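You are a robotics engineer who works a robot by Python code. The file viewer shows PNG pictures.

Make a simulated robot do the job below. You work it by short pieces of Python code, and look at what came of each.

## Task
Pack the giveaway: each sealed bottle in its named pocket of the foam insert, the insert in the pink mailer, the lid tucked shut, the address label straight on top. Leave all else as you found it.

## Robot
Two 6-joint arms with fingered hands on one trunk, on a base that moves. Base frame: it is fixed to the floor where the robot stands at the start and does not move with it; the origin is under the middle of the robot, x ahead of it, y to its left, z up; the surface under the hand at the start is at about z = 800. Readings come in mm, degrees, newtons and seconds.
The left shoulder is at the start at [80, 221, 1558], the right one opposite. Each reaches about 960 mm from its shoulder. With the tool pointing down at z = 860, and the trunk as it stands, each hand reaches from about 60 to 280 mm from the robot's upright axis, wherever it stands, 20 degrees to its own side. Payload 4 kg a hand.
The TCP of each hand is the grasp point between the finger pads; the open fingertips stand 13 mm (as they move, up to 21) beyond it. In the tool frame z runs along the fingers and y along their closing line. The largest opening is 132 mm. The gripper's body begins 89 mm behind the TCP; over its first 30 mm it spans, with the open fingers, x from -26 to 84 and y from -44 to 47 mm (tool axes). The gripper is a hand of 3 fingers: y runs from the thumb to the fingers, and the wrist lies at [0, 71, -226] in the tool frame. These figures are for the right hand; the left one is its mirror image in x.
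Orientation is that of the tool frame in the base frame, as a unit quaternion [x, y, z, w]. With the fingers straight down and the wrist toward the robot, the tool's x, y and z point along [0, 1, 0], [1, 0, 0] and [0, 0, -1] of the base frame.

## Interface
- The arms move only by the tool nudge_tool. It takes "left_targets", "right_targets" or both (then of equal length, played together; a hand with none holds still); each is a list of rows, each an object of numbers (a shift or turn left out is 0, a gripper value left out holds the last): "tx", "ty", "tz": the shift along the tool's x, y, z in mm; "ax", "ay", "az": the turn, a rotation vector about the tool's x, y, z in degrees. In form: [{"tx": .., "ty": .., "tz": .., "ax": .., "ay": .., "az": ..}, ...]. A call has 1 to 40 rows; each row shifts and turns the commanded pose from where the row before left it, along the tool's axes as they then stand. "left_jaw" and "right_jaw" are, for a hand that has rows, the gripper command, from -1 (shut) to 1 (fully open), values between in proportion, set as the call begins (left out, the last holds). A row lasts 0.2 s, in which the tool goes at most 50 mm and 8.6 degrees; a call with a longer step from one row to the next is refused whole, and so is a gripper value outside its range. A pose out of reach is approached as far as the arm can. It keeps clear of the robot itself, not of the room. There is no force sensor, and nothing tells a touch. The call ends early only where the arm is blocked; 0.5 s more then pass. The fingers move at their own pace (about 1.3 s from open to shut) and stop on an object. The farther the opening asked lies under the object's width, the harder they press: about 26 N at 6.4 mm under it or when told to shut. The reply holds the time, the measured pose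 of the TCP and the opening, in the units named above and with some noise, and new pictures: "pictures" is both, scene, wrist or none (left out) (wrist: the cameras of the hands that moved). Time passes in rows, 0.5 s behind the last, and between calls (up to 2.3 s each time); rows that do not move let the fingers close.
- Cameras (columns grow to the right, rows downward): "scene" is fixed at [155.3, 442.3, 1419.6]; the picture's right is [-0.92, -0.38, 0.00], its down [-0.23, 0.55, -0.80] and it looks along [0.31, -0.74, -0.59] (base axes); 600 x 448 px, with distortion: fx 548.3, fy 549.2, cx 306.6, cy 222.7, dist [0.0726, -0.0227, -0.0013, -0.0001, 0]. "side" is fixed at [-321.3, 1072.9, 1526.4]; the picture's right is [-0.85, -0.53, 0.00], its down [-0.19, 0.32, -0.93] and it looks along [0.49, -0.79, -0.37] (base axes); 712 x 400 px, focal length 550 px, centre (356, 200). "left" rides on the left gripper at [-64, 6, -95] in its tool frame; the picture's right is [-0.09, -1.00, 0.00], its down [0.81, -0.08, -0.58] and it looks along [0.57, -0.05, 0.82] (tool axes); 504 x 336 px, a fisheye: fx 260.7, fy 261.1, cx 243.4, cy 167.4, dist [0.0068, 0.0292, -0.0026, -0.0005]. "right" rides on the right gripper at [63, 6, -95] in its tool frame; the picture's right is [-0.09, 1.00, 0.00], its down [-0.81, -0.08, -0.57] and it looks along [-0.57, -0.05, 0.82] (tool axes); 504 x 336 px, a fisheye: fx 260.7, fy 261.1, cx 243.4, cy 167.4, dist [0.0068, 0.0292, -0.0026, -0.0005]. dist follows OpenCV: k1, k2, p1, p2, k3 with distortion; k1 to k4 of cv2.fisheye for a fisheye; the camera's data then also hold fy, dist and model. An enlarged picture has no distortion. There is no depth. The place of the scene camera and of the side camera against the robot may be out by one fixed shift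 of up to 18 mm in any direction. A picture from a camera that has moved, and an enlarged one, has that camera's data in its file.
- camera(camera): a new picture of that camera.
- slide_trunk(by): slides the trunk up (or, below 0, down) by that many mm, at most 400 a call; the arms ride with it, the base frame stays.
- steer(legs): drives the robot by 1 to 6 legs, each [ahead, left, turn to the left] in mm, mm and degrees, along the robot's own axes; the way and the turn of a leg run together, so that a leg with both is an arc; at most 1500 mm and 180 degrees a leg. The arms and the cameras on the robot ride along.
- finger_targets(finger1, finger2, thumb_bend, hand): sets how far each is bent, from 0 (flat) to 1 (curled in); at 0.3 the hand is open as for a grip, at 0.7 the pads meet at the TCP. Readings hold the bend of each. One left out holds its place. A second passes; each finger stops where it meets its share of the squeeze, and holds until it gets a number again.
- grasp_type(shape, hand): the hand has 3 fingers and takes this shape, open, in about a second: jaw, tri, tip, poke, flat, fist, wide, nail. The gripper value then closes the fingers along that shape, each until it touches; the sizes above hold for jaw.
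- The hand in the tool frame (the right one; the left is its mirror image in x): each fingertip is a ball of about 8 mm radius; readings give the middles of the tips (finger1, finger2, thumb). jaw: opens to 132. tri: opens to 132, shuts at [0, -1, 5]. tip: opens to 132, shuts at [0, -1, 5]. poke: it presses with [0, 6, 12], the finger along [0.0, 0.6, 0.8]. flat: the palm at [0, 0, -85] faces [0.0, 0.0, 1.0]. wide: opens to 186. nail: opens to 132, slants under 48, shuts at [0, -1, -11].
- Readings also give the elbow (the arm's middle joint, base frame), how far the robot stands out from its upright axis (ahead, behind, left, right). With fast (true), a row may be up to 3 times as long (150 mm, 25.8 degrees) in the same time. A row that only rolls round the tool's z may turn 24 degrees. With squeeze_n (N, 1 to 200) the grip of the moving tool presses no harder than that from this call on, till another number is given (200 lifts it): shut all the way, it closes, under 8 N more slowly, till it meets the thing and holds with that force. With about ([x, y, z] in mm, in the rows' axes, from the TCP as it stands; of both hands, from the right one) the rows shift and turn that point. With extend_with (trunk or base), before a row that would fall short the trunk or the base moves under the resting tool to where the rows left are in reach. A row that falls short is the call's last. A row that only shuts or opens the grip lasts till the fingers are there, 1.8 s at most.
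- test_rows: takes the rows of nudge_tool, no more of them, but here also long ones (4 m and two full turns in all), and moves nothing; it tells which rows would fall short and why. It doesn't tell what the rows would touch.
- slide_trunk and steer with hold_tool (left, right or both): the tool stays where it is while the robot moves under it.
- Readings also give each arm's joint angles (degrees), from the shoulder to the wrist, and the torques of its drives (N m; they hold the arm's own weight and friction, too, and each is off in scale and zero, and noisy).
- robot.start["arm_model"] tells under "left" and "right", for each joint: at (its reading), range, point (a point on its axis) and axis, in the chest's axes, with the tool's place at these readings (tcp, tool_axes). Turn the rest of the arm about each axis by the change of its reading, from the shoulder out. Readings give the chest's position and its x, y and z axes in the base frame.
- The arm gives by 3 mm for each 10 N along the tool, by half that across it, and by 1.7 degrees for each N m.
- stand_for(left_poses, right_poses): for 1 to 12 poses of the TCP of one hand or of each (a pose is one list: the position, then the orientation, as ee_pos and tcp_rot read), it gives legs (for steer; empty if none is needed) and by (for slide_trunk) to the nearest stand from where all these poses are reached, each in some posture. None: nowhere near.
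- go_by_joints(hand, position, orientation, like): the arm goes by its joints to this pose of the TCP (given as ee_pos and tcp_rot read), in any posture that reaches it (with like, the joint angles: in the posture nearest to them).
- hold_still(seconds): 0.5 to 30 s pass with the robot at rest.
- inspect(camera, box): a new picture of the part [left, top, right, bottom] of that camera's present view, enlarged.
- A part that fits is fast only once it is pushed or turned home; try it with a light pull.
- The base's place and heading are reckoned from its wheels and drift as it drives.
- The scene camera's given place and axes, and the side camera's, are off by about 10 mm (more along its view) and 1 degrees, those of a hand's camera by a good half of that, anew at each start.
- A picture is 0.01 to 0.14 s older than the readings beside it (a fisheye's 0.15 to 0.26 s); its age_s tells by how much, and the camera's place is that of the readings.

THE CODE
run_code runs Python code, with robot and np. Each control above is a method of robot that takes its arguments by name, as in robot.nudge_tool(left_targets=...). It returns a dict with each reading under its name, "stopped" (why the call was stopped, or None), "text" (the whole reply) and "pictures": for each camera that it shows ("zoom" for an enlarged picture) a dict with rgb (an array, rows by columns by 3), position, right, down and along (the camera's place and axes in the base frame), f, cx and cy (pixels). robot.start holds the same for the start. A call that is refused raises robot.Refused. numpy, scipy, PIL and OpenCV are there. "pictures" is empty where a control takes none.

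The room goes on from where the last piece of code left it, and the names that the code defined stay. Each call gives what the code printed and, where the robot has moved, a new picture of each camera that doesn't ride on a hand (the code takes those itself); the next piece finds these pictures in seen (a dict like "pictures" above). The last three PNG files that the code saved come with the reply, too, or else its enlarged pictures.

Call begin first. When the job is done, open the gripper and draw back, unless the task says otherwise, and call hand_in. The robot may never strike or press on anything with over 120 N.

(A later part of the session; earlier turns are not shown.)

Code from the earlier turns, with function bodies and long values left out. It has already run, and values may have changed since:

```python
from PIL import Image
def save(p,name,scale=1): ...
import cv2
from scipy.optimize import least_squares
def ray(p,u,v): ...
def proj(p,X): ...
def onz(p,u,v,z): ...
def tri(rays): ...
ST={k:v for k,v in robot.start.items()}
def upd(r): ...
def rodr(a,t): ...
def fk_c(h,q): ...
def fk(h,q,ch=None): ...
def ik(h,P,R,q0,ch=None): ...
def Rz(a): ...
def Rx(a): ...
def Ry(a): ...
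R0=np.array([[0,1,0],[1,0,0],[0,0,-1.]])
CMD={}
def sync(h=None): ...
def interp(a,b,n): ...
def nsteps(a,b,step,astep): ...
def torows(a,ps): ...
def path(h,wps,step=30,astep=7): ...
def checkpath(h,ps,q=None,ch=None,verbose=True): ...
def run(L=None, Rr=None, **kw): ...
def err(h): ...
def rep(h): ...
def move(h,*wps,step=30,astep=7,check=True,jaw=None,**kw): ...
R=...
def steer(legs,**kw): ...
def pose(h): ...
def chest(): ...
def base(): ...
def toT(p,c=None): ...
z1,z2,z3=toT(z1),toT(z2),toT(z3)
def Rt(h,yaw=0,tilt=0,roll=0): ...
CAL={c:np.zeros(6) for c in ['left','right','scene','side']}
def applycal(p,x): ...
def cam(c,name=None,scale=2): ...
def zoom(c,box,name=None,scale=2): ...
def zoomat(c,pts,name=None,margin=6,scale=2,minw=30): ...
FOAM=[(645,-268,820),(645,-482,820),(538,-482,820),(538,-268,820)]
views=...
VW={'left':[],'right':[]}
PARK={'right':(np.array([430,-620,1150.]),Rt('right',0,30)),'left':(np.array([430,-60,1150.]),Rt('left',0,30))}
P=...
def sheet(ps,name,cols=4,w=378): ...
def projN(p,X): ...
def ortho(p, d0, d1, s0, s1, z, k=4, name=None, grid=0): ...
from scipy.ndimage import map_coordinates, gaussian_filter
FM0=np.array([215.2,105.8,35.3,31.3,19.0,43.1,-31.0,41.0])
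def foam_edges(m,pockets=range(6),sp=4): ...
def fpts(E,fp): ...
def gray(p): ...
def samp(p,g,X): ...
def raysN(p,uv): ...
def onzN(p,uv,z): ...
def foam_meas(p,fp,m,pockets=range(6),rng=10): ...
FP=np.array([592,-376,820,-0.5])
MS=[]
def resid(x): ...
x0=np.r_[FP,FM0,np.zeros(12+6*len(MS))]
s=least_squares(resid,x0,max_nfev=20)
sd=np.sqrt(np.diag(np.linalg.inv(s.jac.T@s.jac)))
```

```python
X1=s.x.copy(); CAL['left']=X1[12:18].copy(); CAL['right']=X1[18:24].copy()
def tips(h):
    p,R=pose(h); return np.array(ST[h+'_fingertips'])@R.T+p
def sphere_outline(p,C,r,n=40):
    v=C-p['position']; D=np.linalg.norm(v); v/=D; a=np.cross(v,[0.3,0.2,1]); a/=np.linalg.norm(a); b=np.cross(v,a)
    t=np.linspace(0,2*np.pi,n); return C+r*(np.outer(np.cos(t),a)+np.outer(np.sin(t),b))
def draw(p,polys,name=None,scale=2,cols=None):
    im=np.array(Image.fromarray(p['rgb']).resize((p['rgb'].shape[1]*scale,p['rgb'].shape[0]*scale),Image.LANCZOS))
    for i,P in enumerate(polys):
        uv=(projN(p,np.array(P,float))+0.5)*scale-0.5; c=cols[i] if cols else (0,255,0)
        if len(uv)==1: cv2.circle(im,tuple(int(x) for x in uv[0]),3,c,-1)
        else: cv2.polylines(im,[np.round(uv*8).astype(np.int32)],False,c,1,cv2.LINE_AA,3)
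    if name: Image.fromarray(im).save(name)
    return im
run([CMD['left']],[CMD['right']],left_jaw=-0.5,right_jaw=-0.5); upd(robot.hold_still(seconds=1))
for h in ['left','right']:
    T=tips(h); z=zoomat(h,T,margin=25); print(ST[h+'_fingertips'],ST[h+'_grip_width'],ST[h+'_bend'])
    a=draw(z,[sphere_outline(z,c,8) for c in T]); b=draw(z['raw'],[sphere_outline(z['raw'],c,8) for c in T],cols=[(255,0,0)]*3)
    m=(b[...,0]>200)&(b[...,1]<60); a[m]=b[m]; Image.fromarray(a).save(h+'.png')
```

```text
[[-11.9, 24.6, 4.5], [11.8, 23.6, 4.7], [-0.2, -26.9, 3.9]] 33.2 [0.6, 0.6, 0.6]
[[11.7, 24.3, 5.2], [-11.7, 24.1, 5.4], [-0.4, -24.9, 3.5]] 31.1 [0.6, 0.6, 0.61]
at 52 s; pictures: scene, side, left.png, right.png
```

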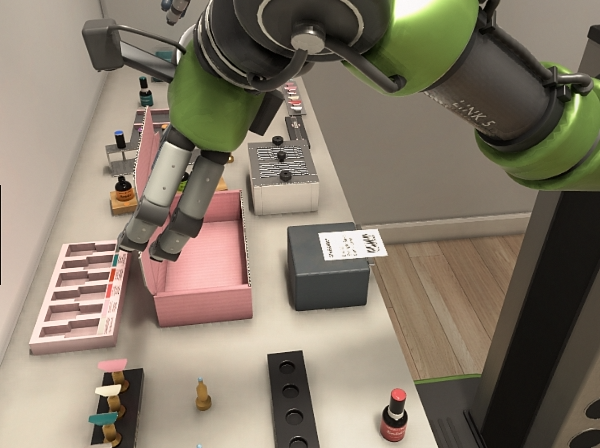

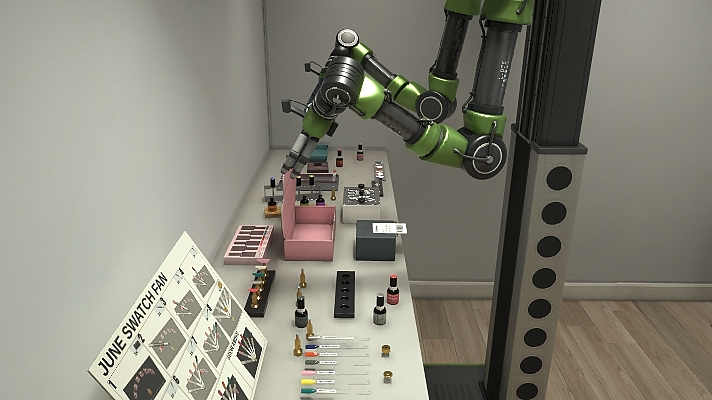

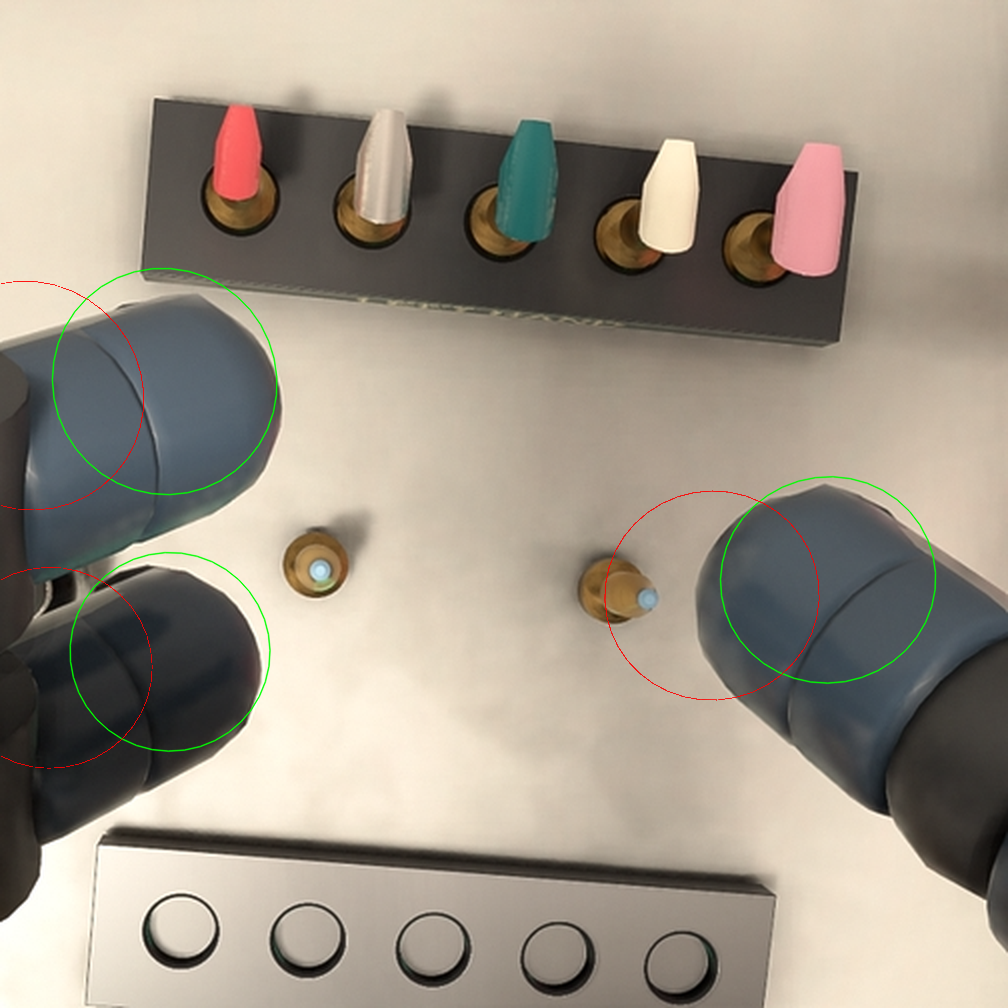

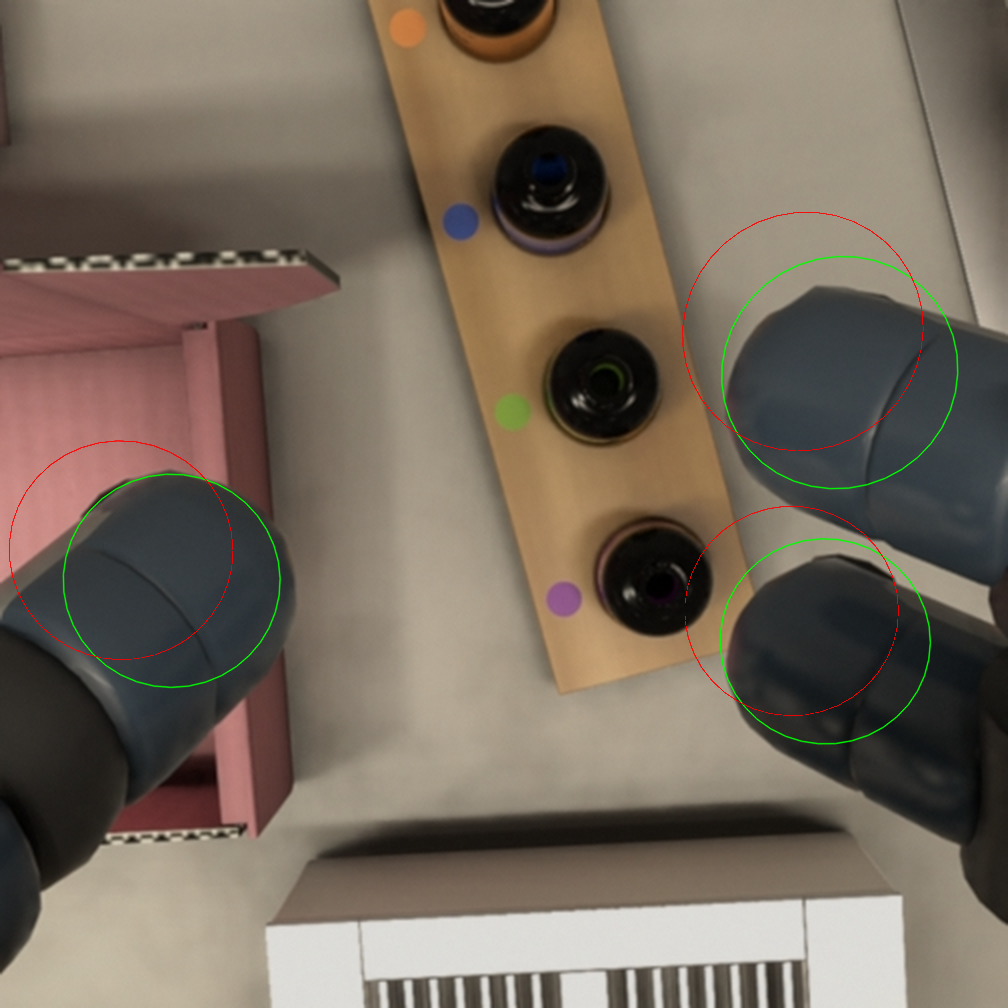

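```python
FP=X1[:4].copy(); FM=X1[4:12].copy(); FM[7]=41.5
a=(np.array([370,-520,1080.]),Rt('right',20,65)); b=(np.array([370,-220,1080.]),Rt('left',-20,65))
pr=path('right',[a]); pl=path('left',[b])
if checkpath('right',pr)[0]<1 and checkpath('left',pl)[0]<1:
    run(pl,pr,left_jaw=1,right_jaw=1); upd(robot.hold_still(seconds=0.6)); rep('left');rep('right')
    LID=[(490,-200,860),(490,-560,860),(490,-200,1030),(490,-560,1030),(350,-260,800),(350,-500,800)]
    bL=zoomat('left',LID,'a.png',scale=2.5); bR=zoomat('right',LID,'b.png',scale=2.5)
```

```text
right ik worst 0.0 jump 10.6 q [ 31.81 -20.3    0.   113.7   71.29 -95.31  18.57]
left ik worst 0.0 jump 9.5 q [ -0.06 -25.85   0.   117.46  68.21 -65.11  27.85]
left pos [ 371.99 -223.05 1079.6 ] err [ 1.99 -3.05 -0.4 ] [ 0.18 -0.03 -0.01] w 131.3 q [-0.6, -26.0, 0.0, 117.6, 68.0, -64.6, 27.9]
right pos [ 370.64 -522.87 1079.6 ] err [ 0.64 -2.87 -0.4 ] [0.23 0.19 0.03] w 130.2 q [32.7, -20.4, 0.0, 113.7, 71.5, -96.0, 18.2]
at 54 s; pictures: scene, side, a.png, b.png
```

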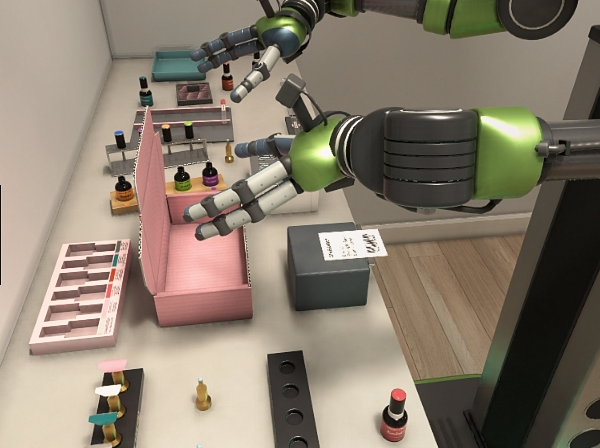

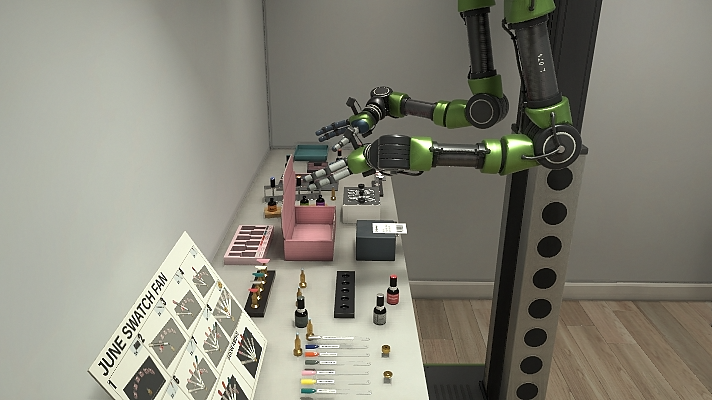

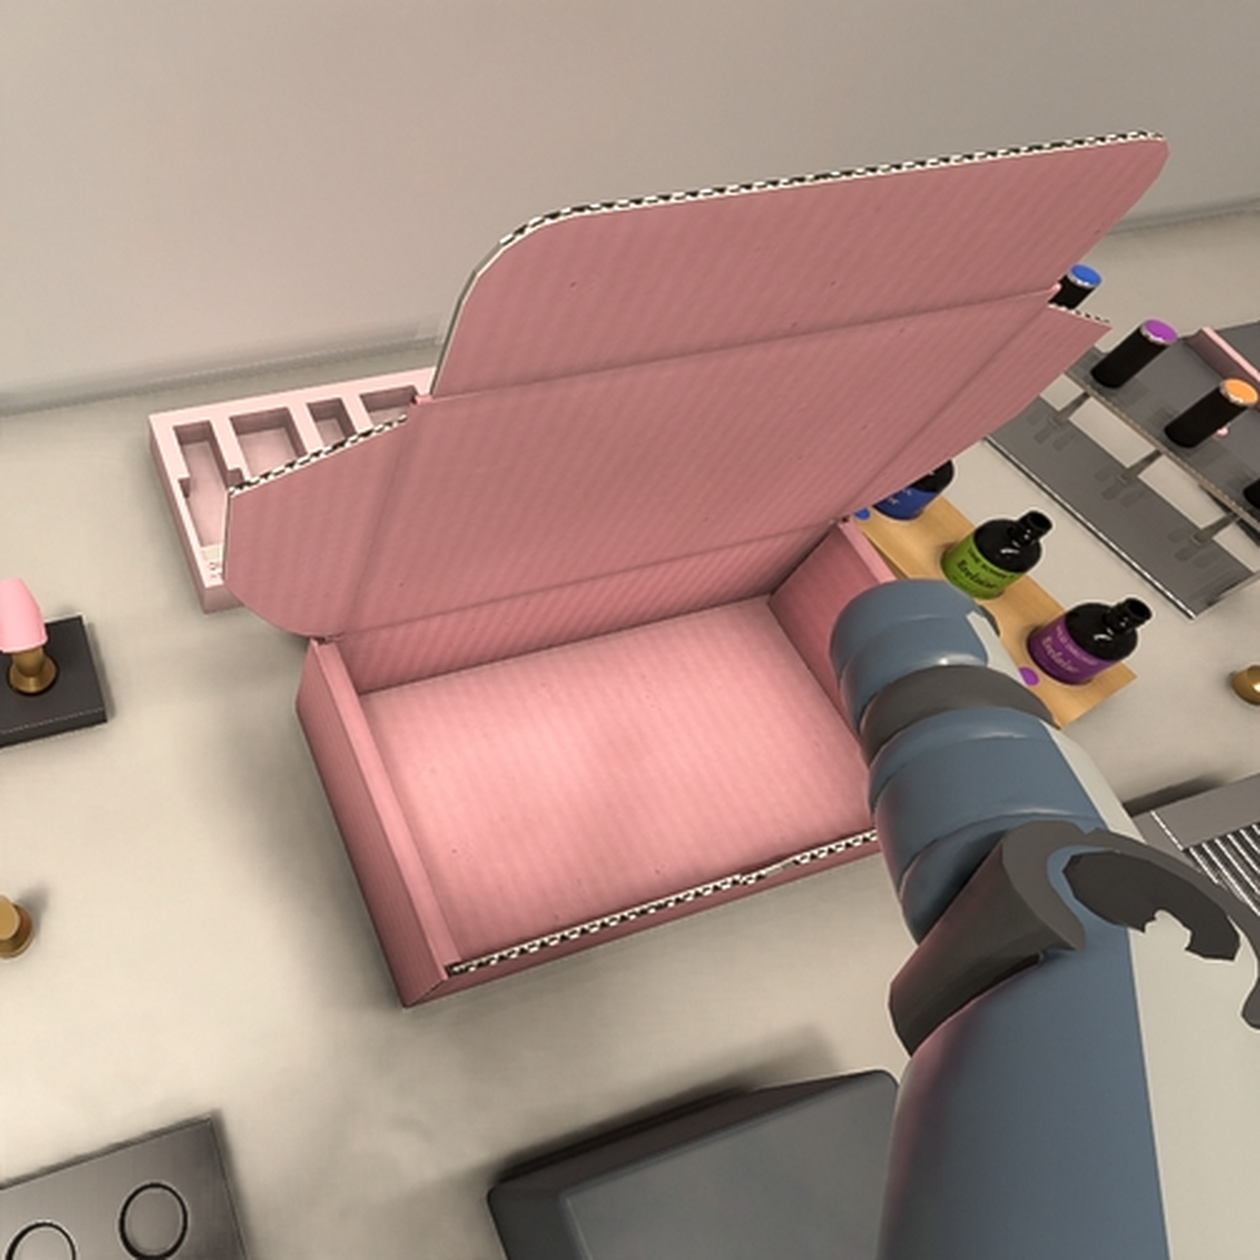

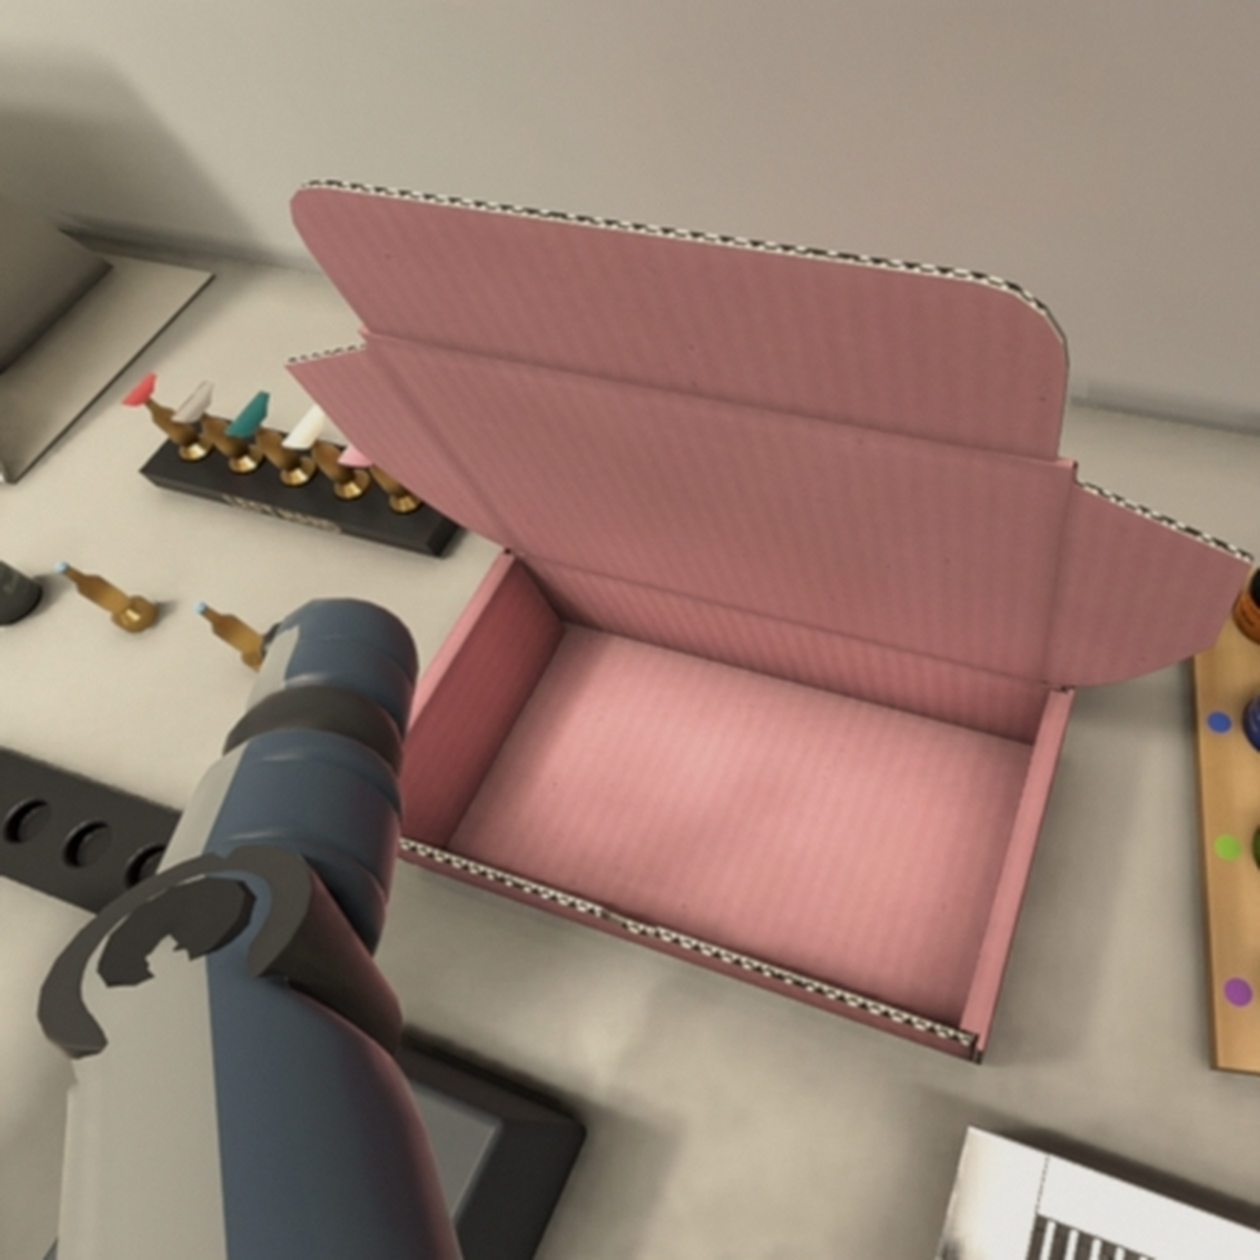

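```python
def px(p,u,v,sc): return ray(p,(u+.5)/sc-.5,(v+.5)/sc-.5)
def T2(pa,a,pb,b,sa=2.5,sb=2.5): return tri([px(pa,*a,sa),px(pb,*b,sb)])
for n,a,b in [('floor BL',(358,694),(567,624)),('floor BR',(769,596),(1033,744)),('lid crease L',(414,402),(361,334)),('lid crease R',(1054,289),(1073,464)),
 ('Lflap top out',(232,493),(288,365)),('Rflap top out',(1110,325),(1252,562)),('wall L back top outer',(311,640),(504,551)),('wall R back top inner',(836,522),(1053,690)),
 ('spot on tuck',(573,285),(388,256)),('spot2',(834,283),(693,348)),('floor spot',(455,851),(499,779)),('floor spot2',(659,872),(684,907))]:
    print(n,T2(bL,a,bR,b))
z2c=applycal(z2,CAL['right'])
for n,a,b in [('front L outer top',(447,977),(141,764)),('floor BL',(358,694),(216,363)),('wall L back outer',(311,640),(95,355))]:
    print(n,T2(bL,a,z2c,b,2.5,2))
for n,a,b in [('front R outer top',(985,1050),(941,727))]:
    print(n,T2(bR,a,z2c,b,2.5,2))
```

```text
floor BL (array([ 471.2 , -309.39,  822.42]), [0.7, 0.7])
floor BR (array([ 475.26, -533.3 ,  808.07]), [0.9, 0.9])
lid crease L (array([ 481.3 , -299.53,  988.2 ]), [0.8, 0.8])
lid crease R (array([ 480.03, -532.23,  988.32]), [0.1, 0.1])
Lflap top out (array([ 482.41, -248.26,  962.73]), [0.5, 0.5])
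Rflap top out (array([ 478.88, -584.4 ,  963.67]), [0.5, 0.5])
wall L back top outer (array([ 482.54, -286.9 ,  859.36]), [0.9, 0.9])
wall R back top inner (array([ 478.32, -537.56,  860.57]), [0.7, 0.7])
spot on tuck (array([ 480.04, -334.6 , 1023.4 ]), [0.2, 0.2])
spot2 (array([ 479.28, -426.47, 1008.74]), [0.5, 0.5])
floor spot (array([ 392.81, -320.17,  827.65]), [2.3, 2.3])
floor spot2 (array([ 367.7 , -410.98,  801.79]), [0.1, 0.1])
front L outer top (array([ 348.38, -286.5 ,  865.59]), [0.5, 0.5])
floor BL (array([ 472.23, -307.41,  826.47]), [2.0, 2.0])
wall L back outer (array([ 479.3 , -285.95,  864.52]), [1.6, 1.6])
front R outer top (array([ 346.07, -542.79,  867.19]), [2.0, 2.0])
at 54 s; pictures: none, as the robot has not moved
```

```python
move('right',PARK['right'],step=40,astep=8)
move('left',((370,-120,1060),Rt('left',0,40)),((300,-140,1000),Rt('left',30,25)),step=40,astep=8)
upd(robot.hold_still(seconds=0.5))
BOT0={'coral':(195,-70),'silver':(235,25),'slate':(415,30)}
p=cam('left','a.png')
A1={k:zoomat('left',[(*v,800),(*v,875)],margin=25) for k,v in BOT0.items()}
sheet(list(A1.values()),'b.png',3,504)
```

```text
right pos [ 431.33 -621.58 1150.4 ] err [ 1.33 -1.58  0.4 ] [0.03 0.1  0.15] w 130.2 q [27.2, 3.5, 0.0, 120.5, 52.3, -109.3, 76.8]
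left pos [ 302.75 -141.62 1000.6 ] err [ 2.75 -1.62  0.6 ] [ 0.38 -0.14 -0.1 ] w 131.3 q [-13.0, -28.8, 0.0, 123.9, 18.3, -52.3, 117.8]
at 60 s; pictures: scene, side, a.png, b.png
```

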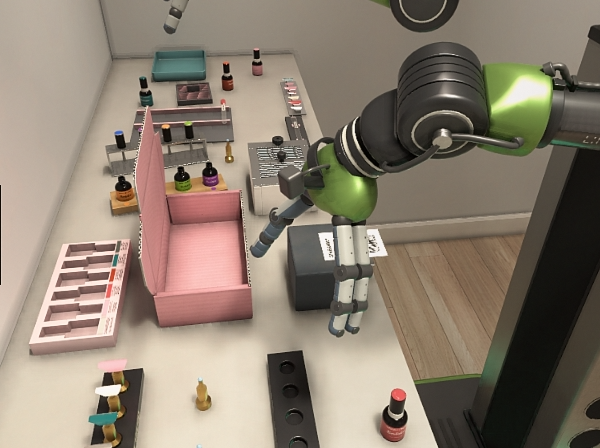

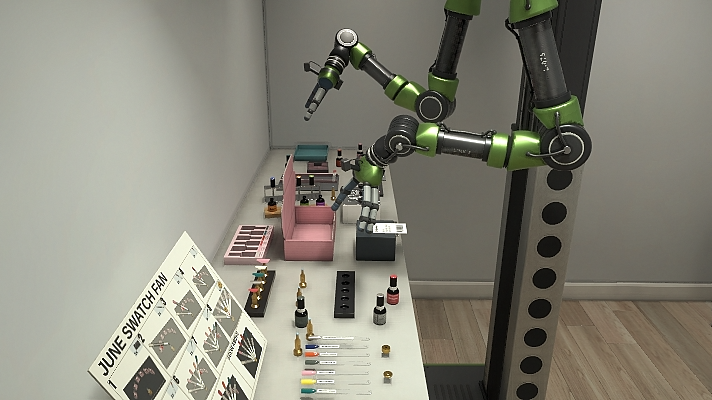

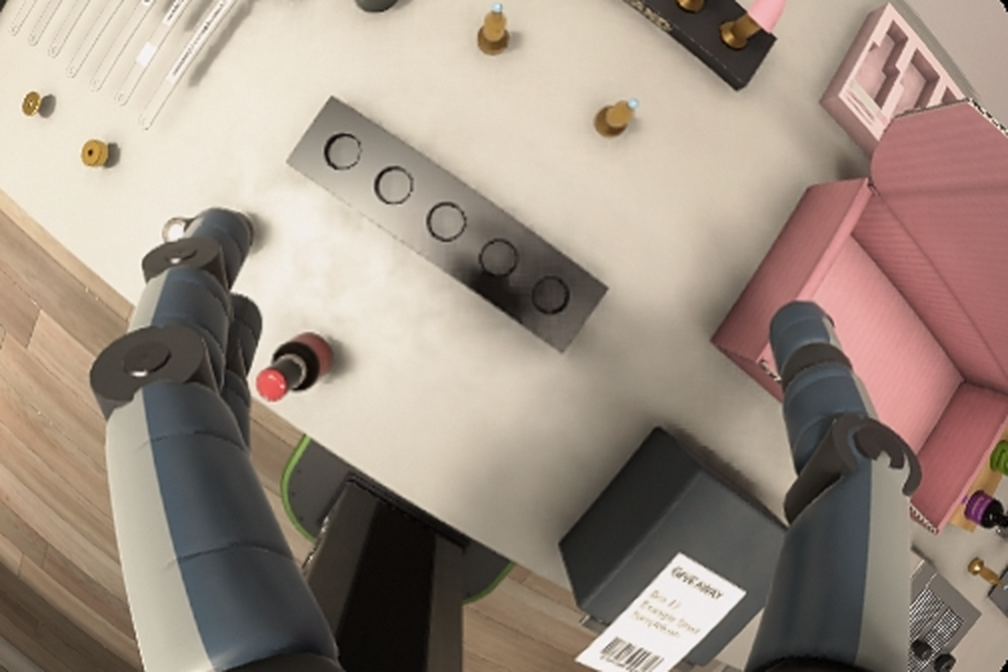

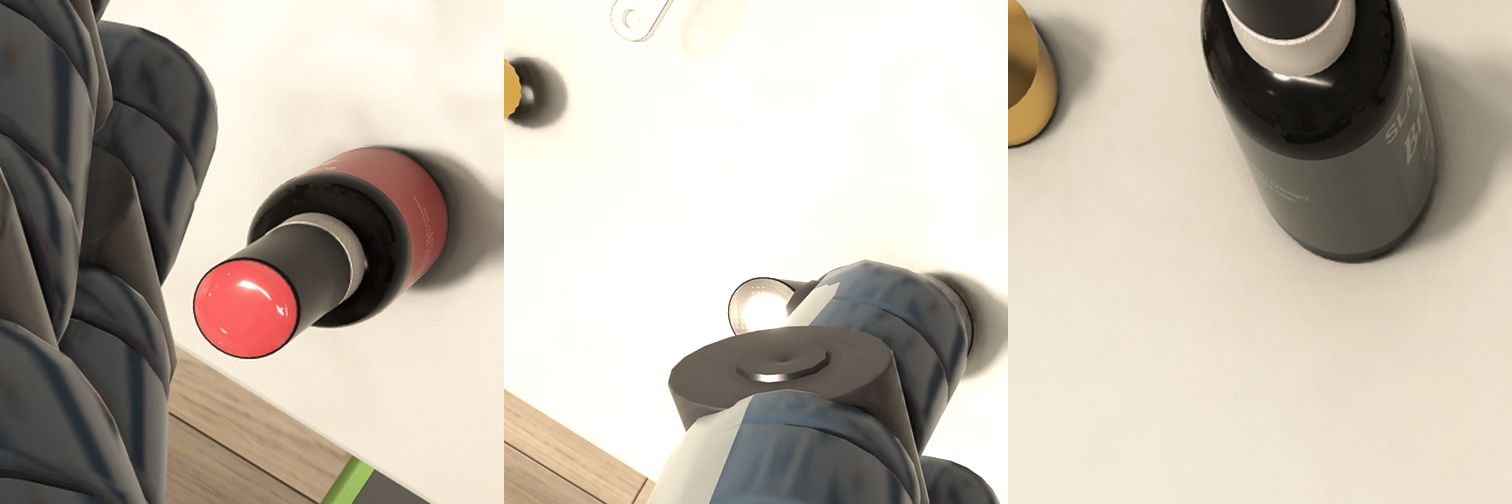

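```python
import time; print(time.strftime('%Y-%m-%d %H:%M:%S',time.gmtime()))
tg=(np.array([420,-60,1010.]),Ry(-25)@R0)
move('left',((380,-100,1030),Rt('left',-20,25)),tg,step=40,astep=8)
def toolortho(p,h,y0,y1,z0,z1,k=4,x=0,P=None):
    P,R=P or pose(h)
    yy=y0+np.arange(int((y1-y0)*k))/k; zz=z0+np.arange(int((z1-z0)*k))/k
    Z,Y=np.meshgrid(zz,yy,indexing='ij'); X=np.stack([np.full_like(Y,x),Y,Z],-1)@R.T+P
    uv=projN(p,X).astype(np.float32); im=cv2.remap(p['rgb'],uv[...,0],uv[...,1],cv2.INTER_CUBIC).copy()
    for z in np.arange(np.ceil(z0/20)*20,z1,20):
        cv2.putText(im,str(int(z)),(2,int((z-z0)*k)+4),0,0.35,(0,0,255),1)
        for y in np.arange(np.ceil(y0/20)*20,y1,20): cv2.circle(im,(int((y-y0)*k),int((z-z0)*k)),1,(255,255,0),-1)
    for y in np.arange(np.ceil(y0/20)*20,y1,20): cv2.putText(im,str(int(y)),(int((y-y0)*k)-8,10),0,0.35,(0,0,255),1)
    for t in ST[h+'_fingertips']: cv2.circle(im,(int((t[1]-y0)*k),int((t[2]-z0)*k)),8*k,(0,255,0),1)
    return im
P,R=pose('left')
z=zoomat('side',[P+R@[0,a,b] for a in(-100,150) for b in(30,-280)],'a.png',margin=5,scale=1.5)
z=zoomat('scene',[P+R@[0,a,b] for a in(-100,150) for b in(30,-280)],'b.png',margin=5,scale=1.5)
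```

```text
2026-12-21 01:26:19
Traceback (most recent call last):
  File "code24", line 4, in <module>
    move('left',((380,-100,1030),Rt('left',-20,25)),tg,step=40,astep=8)
    ~~~~^^^^^^^^^^^^^^^^^^^^^^^^^^^^^^^^^^^^^^^^^^^^^^^^^^^^^^^^^^^^^^^
  File "code8", line 29, in move
    if w>3: raise Exception('IK fails %.1f %s'%(w,q))
            ^^^^^^^^^^^^^^^^^^^^^^^^^^^^^^^^^^^^^^^^^
Exception: IK fails 29.3 [   3.36    1.49    0.    101.81   -1.   -115.     -3.92]
at 60 s; pictures: none, as the robot has not moved
```

```python
tg=(np.array([500,-60,1010.]),Ry(-45)@R0)
move('left',((400,-100,1030),Rt('left',-10,30)),tg,step=40,astep=8)
def toolortho(p,h,y0,y1,z0,z1,k=4,x=0,P=None):
    P,R=P or pose(h)
    yy=y0+np.arange(int((y1-y0)*k))/k; zz=z0+np.arange(int((z1-z0)*k))/k
    Z,Y=np.meshgrid(zz,yy,indexing='ij'); X=np.stack([np.full_like(Y,x),Y,Z],-1)@R.T+P
    uv=projN(p,X).astype(np.float32); im=cv2.remap(p['rgb'],uv[...,0],uv[...,1],cv2.INTER_CUBIC).copy()
    for z in np.arange(np.ceil(z0/20)*20,z1,20):
        cv2.putText(im,str(int(z)),(2,int((z-z0)*k)+4),0,0.35,(0,0,255),1)
        for y in np.arange(np.ceil(y0/20)*20,y1,20): cv2.circle(im,(int((y-y0)*k),int((z-z0)*k)),1,(255,255,0),-1)
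    for y in np.arange(np.ceil(y0/20)*20,y1,20): cv2.putText(im,str(int(y)),(int((y-y0)*k)-8,10),0,0.35,(0,0,255),1)
    for t in ST[h+'_fingertips']: cv2.circle(im,(int((t[1]-y0)*k),int((t[2]-z0)*k)),8*k,(0,255,0),1)
    return im
P,R=pose('left')
z=zoomat('side',[P+R@[0,a,b] for a in(-100,150) for b in(30,-280)],margin=5)
Image.fromarray(toolortho(z,'left',-120,170,-300,40,3)).save('a.png')
z=zoomat('scene',[P+R@[0,a,b] for a in(-100,150) for b in(30,-280)],'b.png',margin=5,scale=1.5)
```

```text
left pos [ 501.21  -60.26 1010.5 ] err [ 1.21 -0.26  0.5 ] [ 0.42 -0.15  0.02] w 131.3 q [3.1, 2.9, 0.0, 99.0, 0.0, -96.7, -3.4]
at 64 s; pictures: scene, side, a.png, b.png
```

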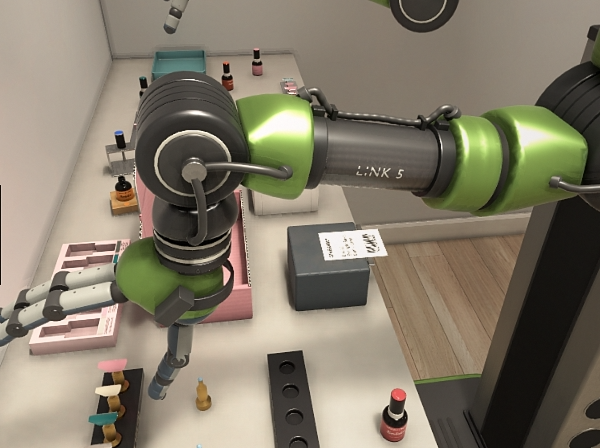

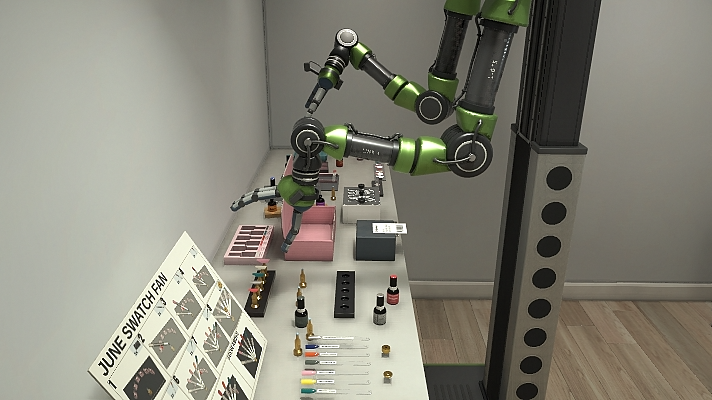

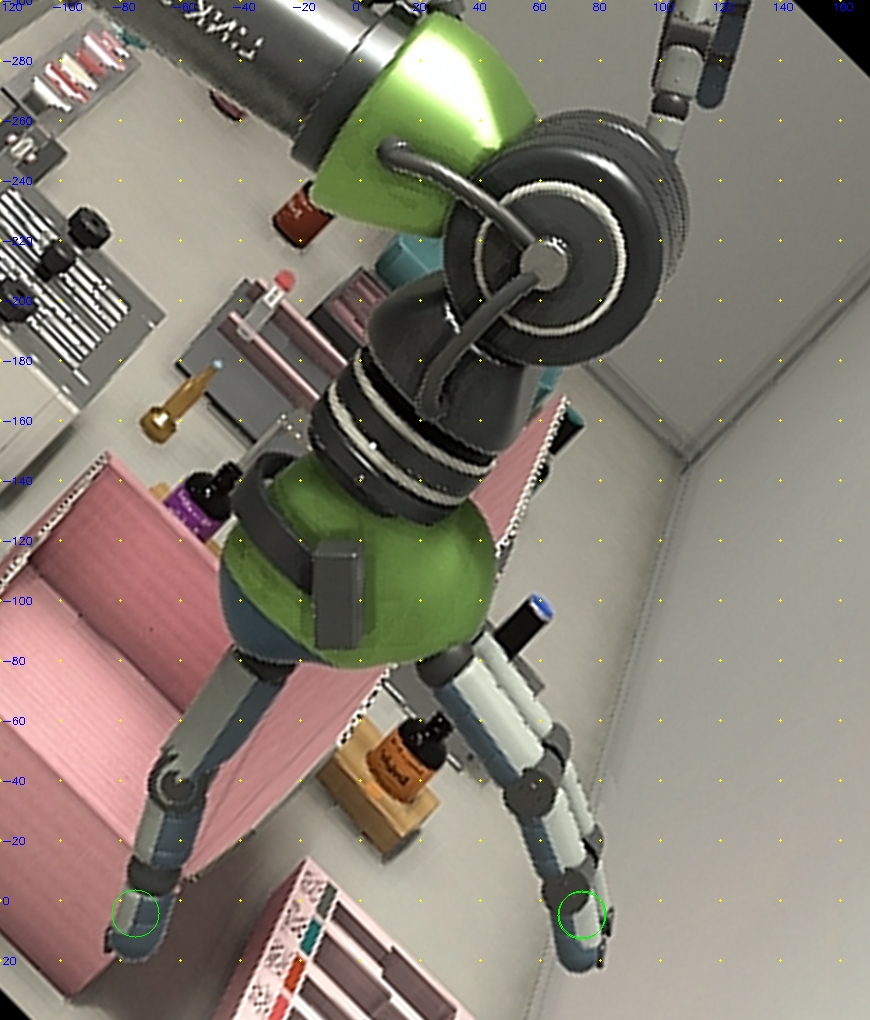

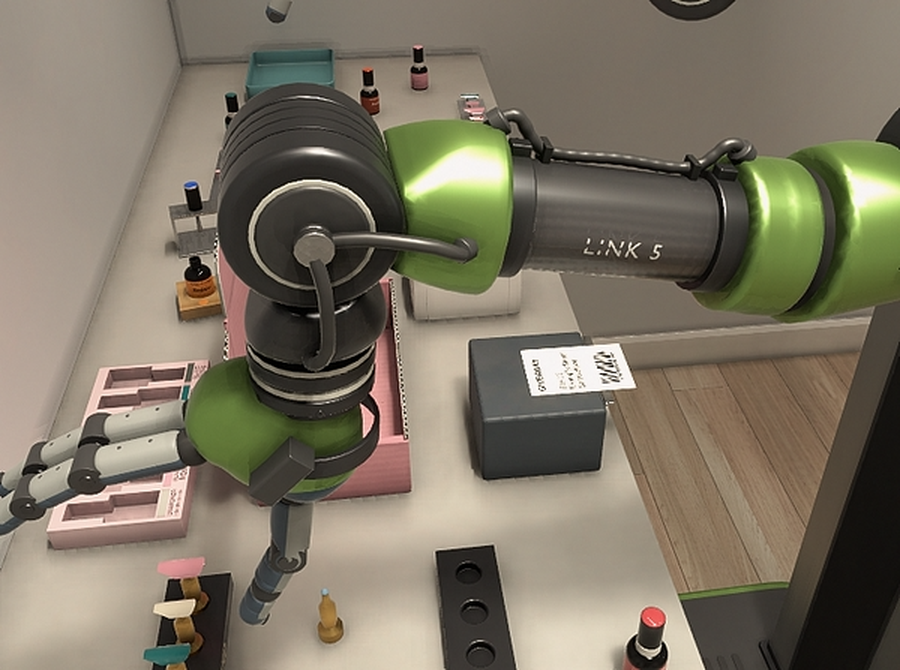

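```python
def jaw(h,v,wait=0.6,**kw):
    kw[h+'_jaw']=float(v)
    r=run(L=[CMD[h]],**kw) if h=='left' else run(Rr=[CMD[h]],**kw)
    if wait: upd(robot.hold_still(seconds=wait))
    return r
def wj(w): return float(np.clip(w/66.-1,-1,1))
def shape(h,s): upd(robot.grasp_type(shape=s,hand=h))
def prof():
    P,R=pose('left')
    z=zoomat('side',[P+R@[0,a,b] for a in(-100,100) for b in(40,-110)],margin=3)
    z=dict(z); z['position']=z['position']-R@np.array([0,-1,6.5])
    im=toolortho(z,'left',-100,100,-110,40,2.5) if False else toolortho(z,'left',-100,100,-110,40,3)
    cv2.putText(im,'%s %.0f'%(ST['left_shape'],ST['left_grip_width']),(200,40),0,0.8,(255,0,0),2)
    print(ST['left_shape'],ST['left_grip_width'],ST['left_bend'],ST['left_fingertips'])
    return {'rgb':im}
ims=[]
for w in [107,70,30,0]:
    jaw('left',wj(w)); ims.append(prof())
for sh in ['tri','tip','nail']:
    shape('left',sh); jaw('left',wj(30)); ims.append(prof())
for sh in ['poke','flat','fist','wide']:
    shape('left',sh); ims.append(prof())
shape('left','jaw')
sheet(ims[:4],'a.png',2,600); sheet(ims[4:8],'b.png',2,600); sheet(ims[8:],'c.png',2,600)
```

```text
jaw 108.0 [0.38, 0.38, 0.37] [[-12.1, 61.9, 5.4], [11.9, 60.9, 4.5], [-0.3, -63.4, 4.4]]
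jaw 69.9 [0.49, 0.49, 0.49] [[-12.2, 43.5, 5.0], [12.8, 42.3, 5.4], [0.3, -44.1, 4.4]]
jaw 30.6 [0.61, 0.61, 0.61] [[-12.3, 23.5, 5.0], [11.3, 23.2, 4.6], [-0.5, -23.4, 4.0]]
jaw 0.0 [0.74, 0.74, 0.75] [[-12.2, -0.2, 2.7], [11.4, -0.5, 2.9], [-0.5, -2.1, 0.2]]
tri 28.7 [0.61, 0.61, 0.61] [[-11.8, 21.7, 4.4], [11.6, 21.8, 5.0], [-0.7, -23.7, 4.5]]
tip 29.6 [0.61, 0.61, 0.61] [[-12.2, 23.7, 5.0], [11.5, 23.0, 4.7], [0.2, -24.7, 4.7]]
nail 29.5 [0.66, 0.66, 0.48] [[-11.7, 23.2, -11.0], [12.3, 23.3, -10.1], [-0.1, -23.8, -12.5]]
poke 0.1 [0.75, 0.75, 0.74] [[-11.4, 13.0, -20.9], [11.5, 13.2, -21.1], [-0.1, 25.0, -13.1]]
flat 126.0 [0.64, 0.64, 0.0] [[-11.8, 12.7, 13.8], [11.8, 12.5, 13.9], [-0.3, 20.3, 3.2]]
fist 0.1 [1.0, 1.0, 0.7] [[-11.2, -34.4, -75.3], [11.4, -37.1, -75.0], [-0.2, 3.1, 5.8]]
wide 58.1 [1.0, 1.0, 0.27] [[-11.8, -53.4, -54.1], [11.8, -53.9, -53.6], [-0.7, -54.7, 11.9]]
at 90 s; pictures: scene, side, a.png, b.png, c.png
```

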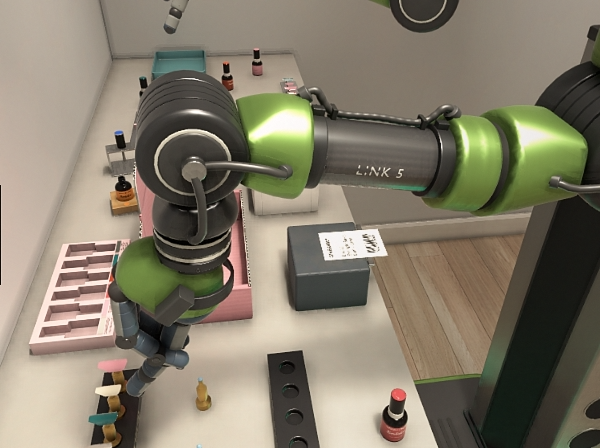

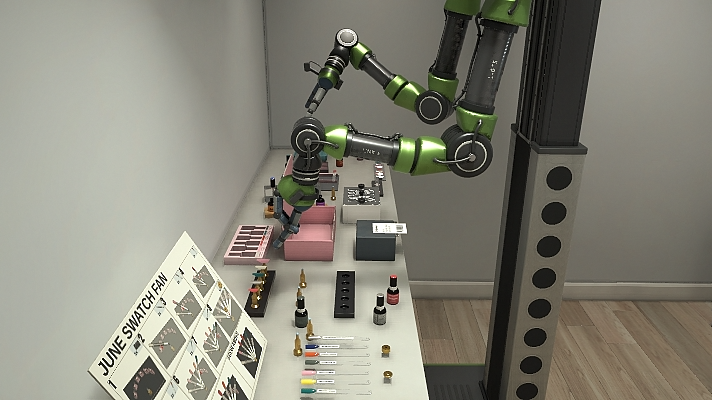

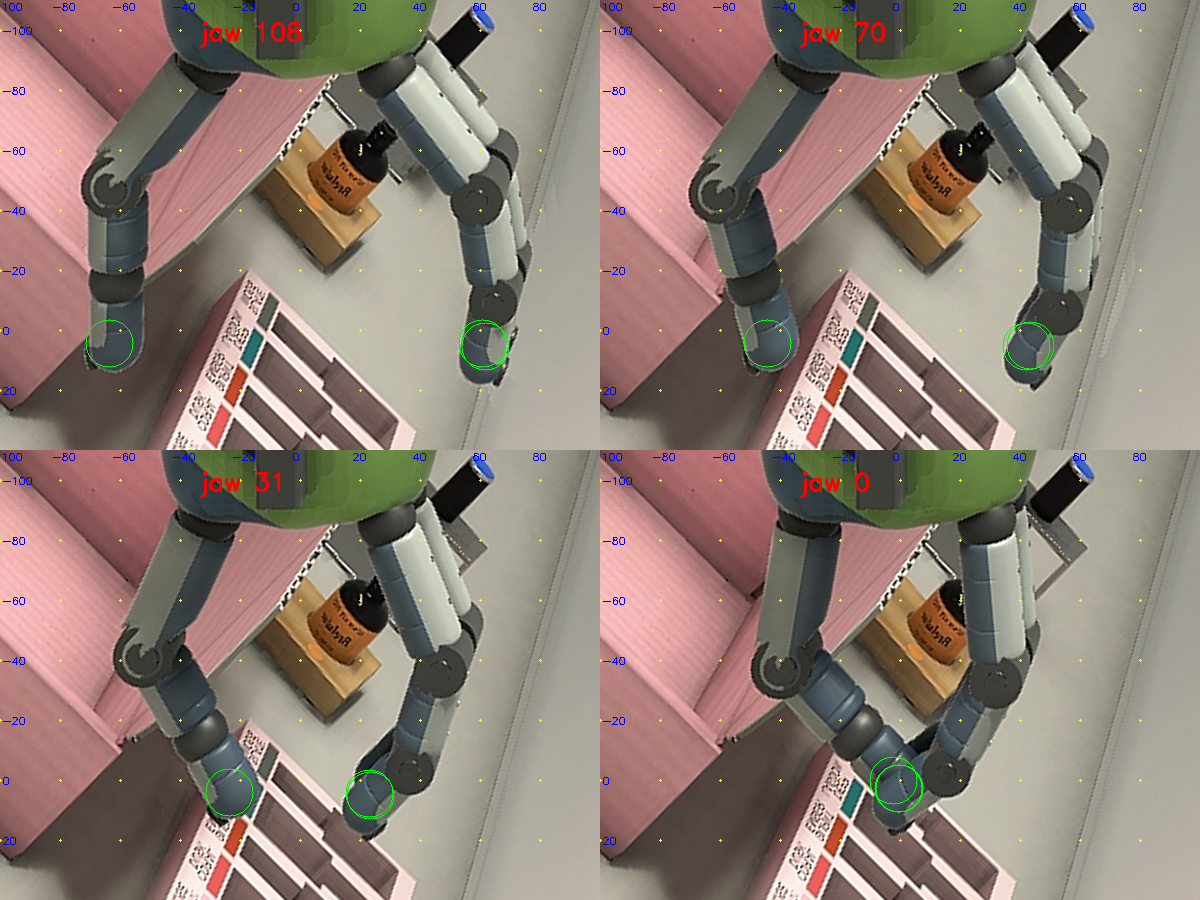

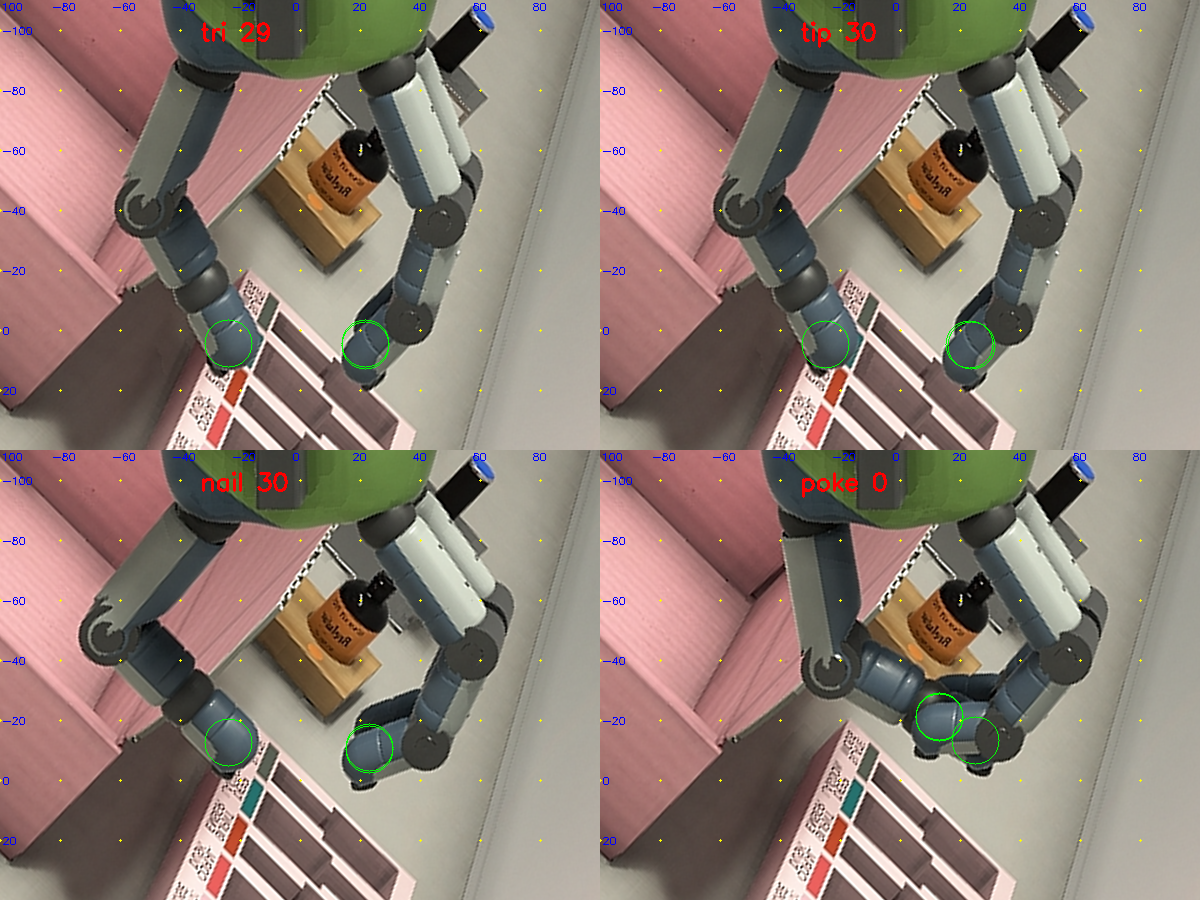

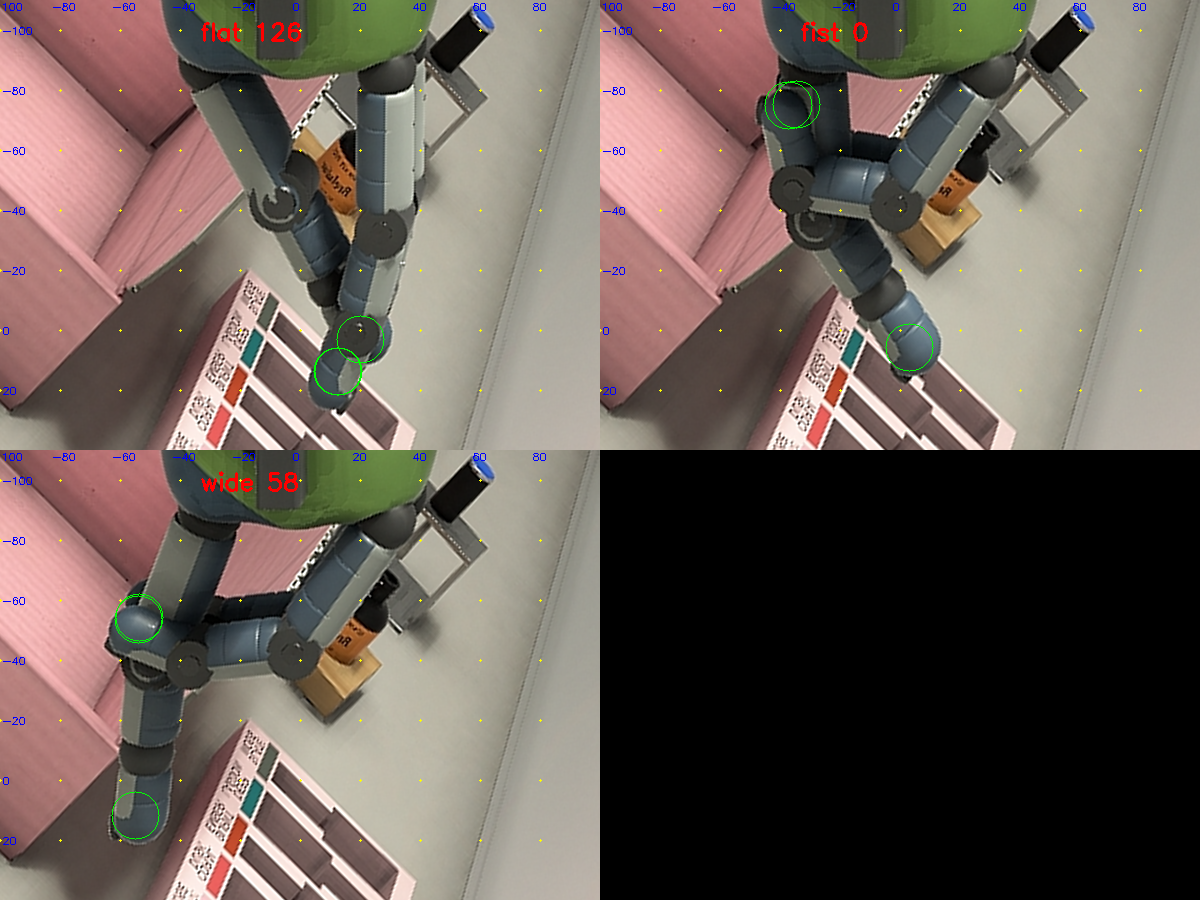

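```python
upd(robot.hold_still(seconds=1.5)); ims=[prof()]
upd(robot.finger_targets(hand='left',thumb_bend=0.0)); ims.append(prof())
upd(robot.finger_targets(hand='left',finger1=0.3,finger2=0.3)); ims.append(prof())
upd(robot.hold_still(seconds=1.0)); ims.append(prof())
sheet(ims,'a.png',2,600)
```

```text
jaw 58.1 [1.0, 1.0, 0.3] [[-12.2, -57.9, -50.9], [11.9, -58.6, -52.6], [0.3, -55.6, 10.0]]
fingers 45.6 [1.0, 1.0, 0.05] [[-11.8, -56.8, -49.6], [11.3, -55.9, -51.3], [0.4, -66.9, 9.7]]
fingers 51.1 [1.0, 1.0, 0.1] [[-12.0, -59.2, -59.1], [11.8, -58.1, -58.5], [-0.7, -75.6, 5.2]]
fingers 50.4 [1.0, 1.0, 0.0] [[-13.1, -60.1, -59.5], [11.5, -58.4, -58.3], [-0.4, -81.5, 2.0]]
at 97 s; pictures: scene, side, a.png
```

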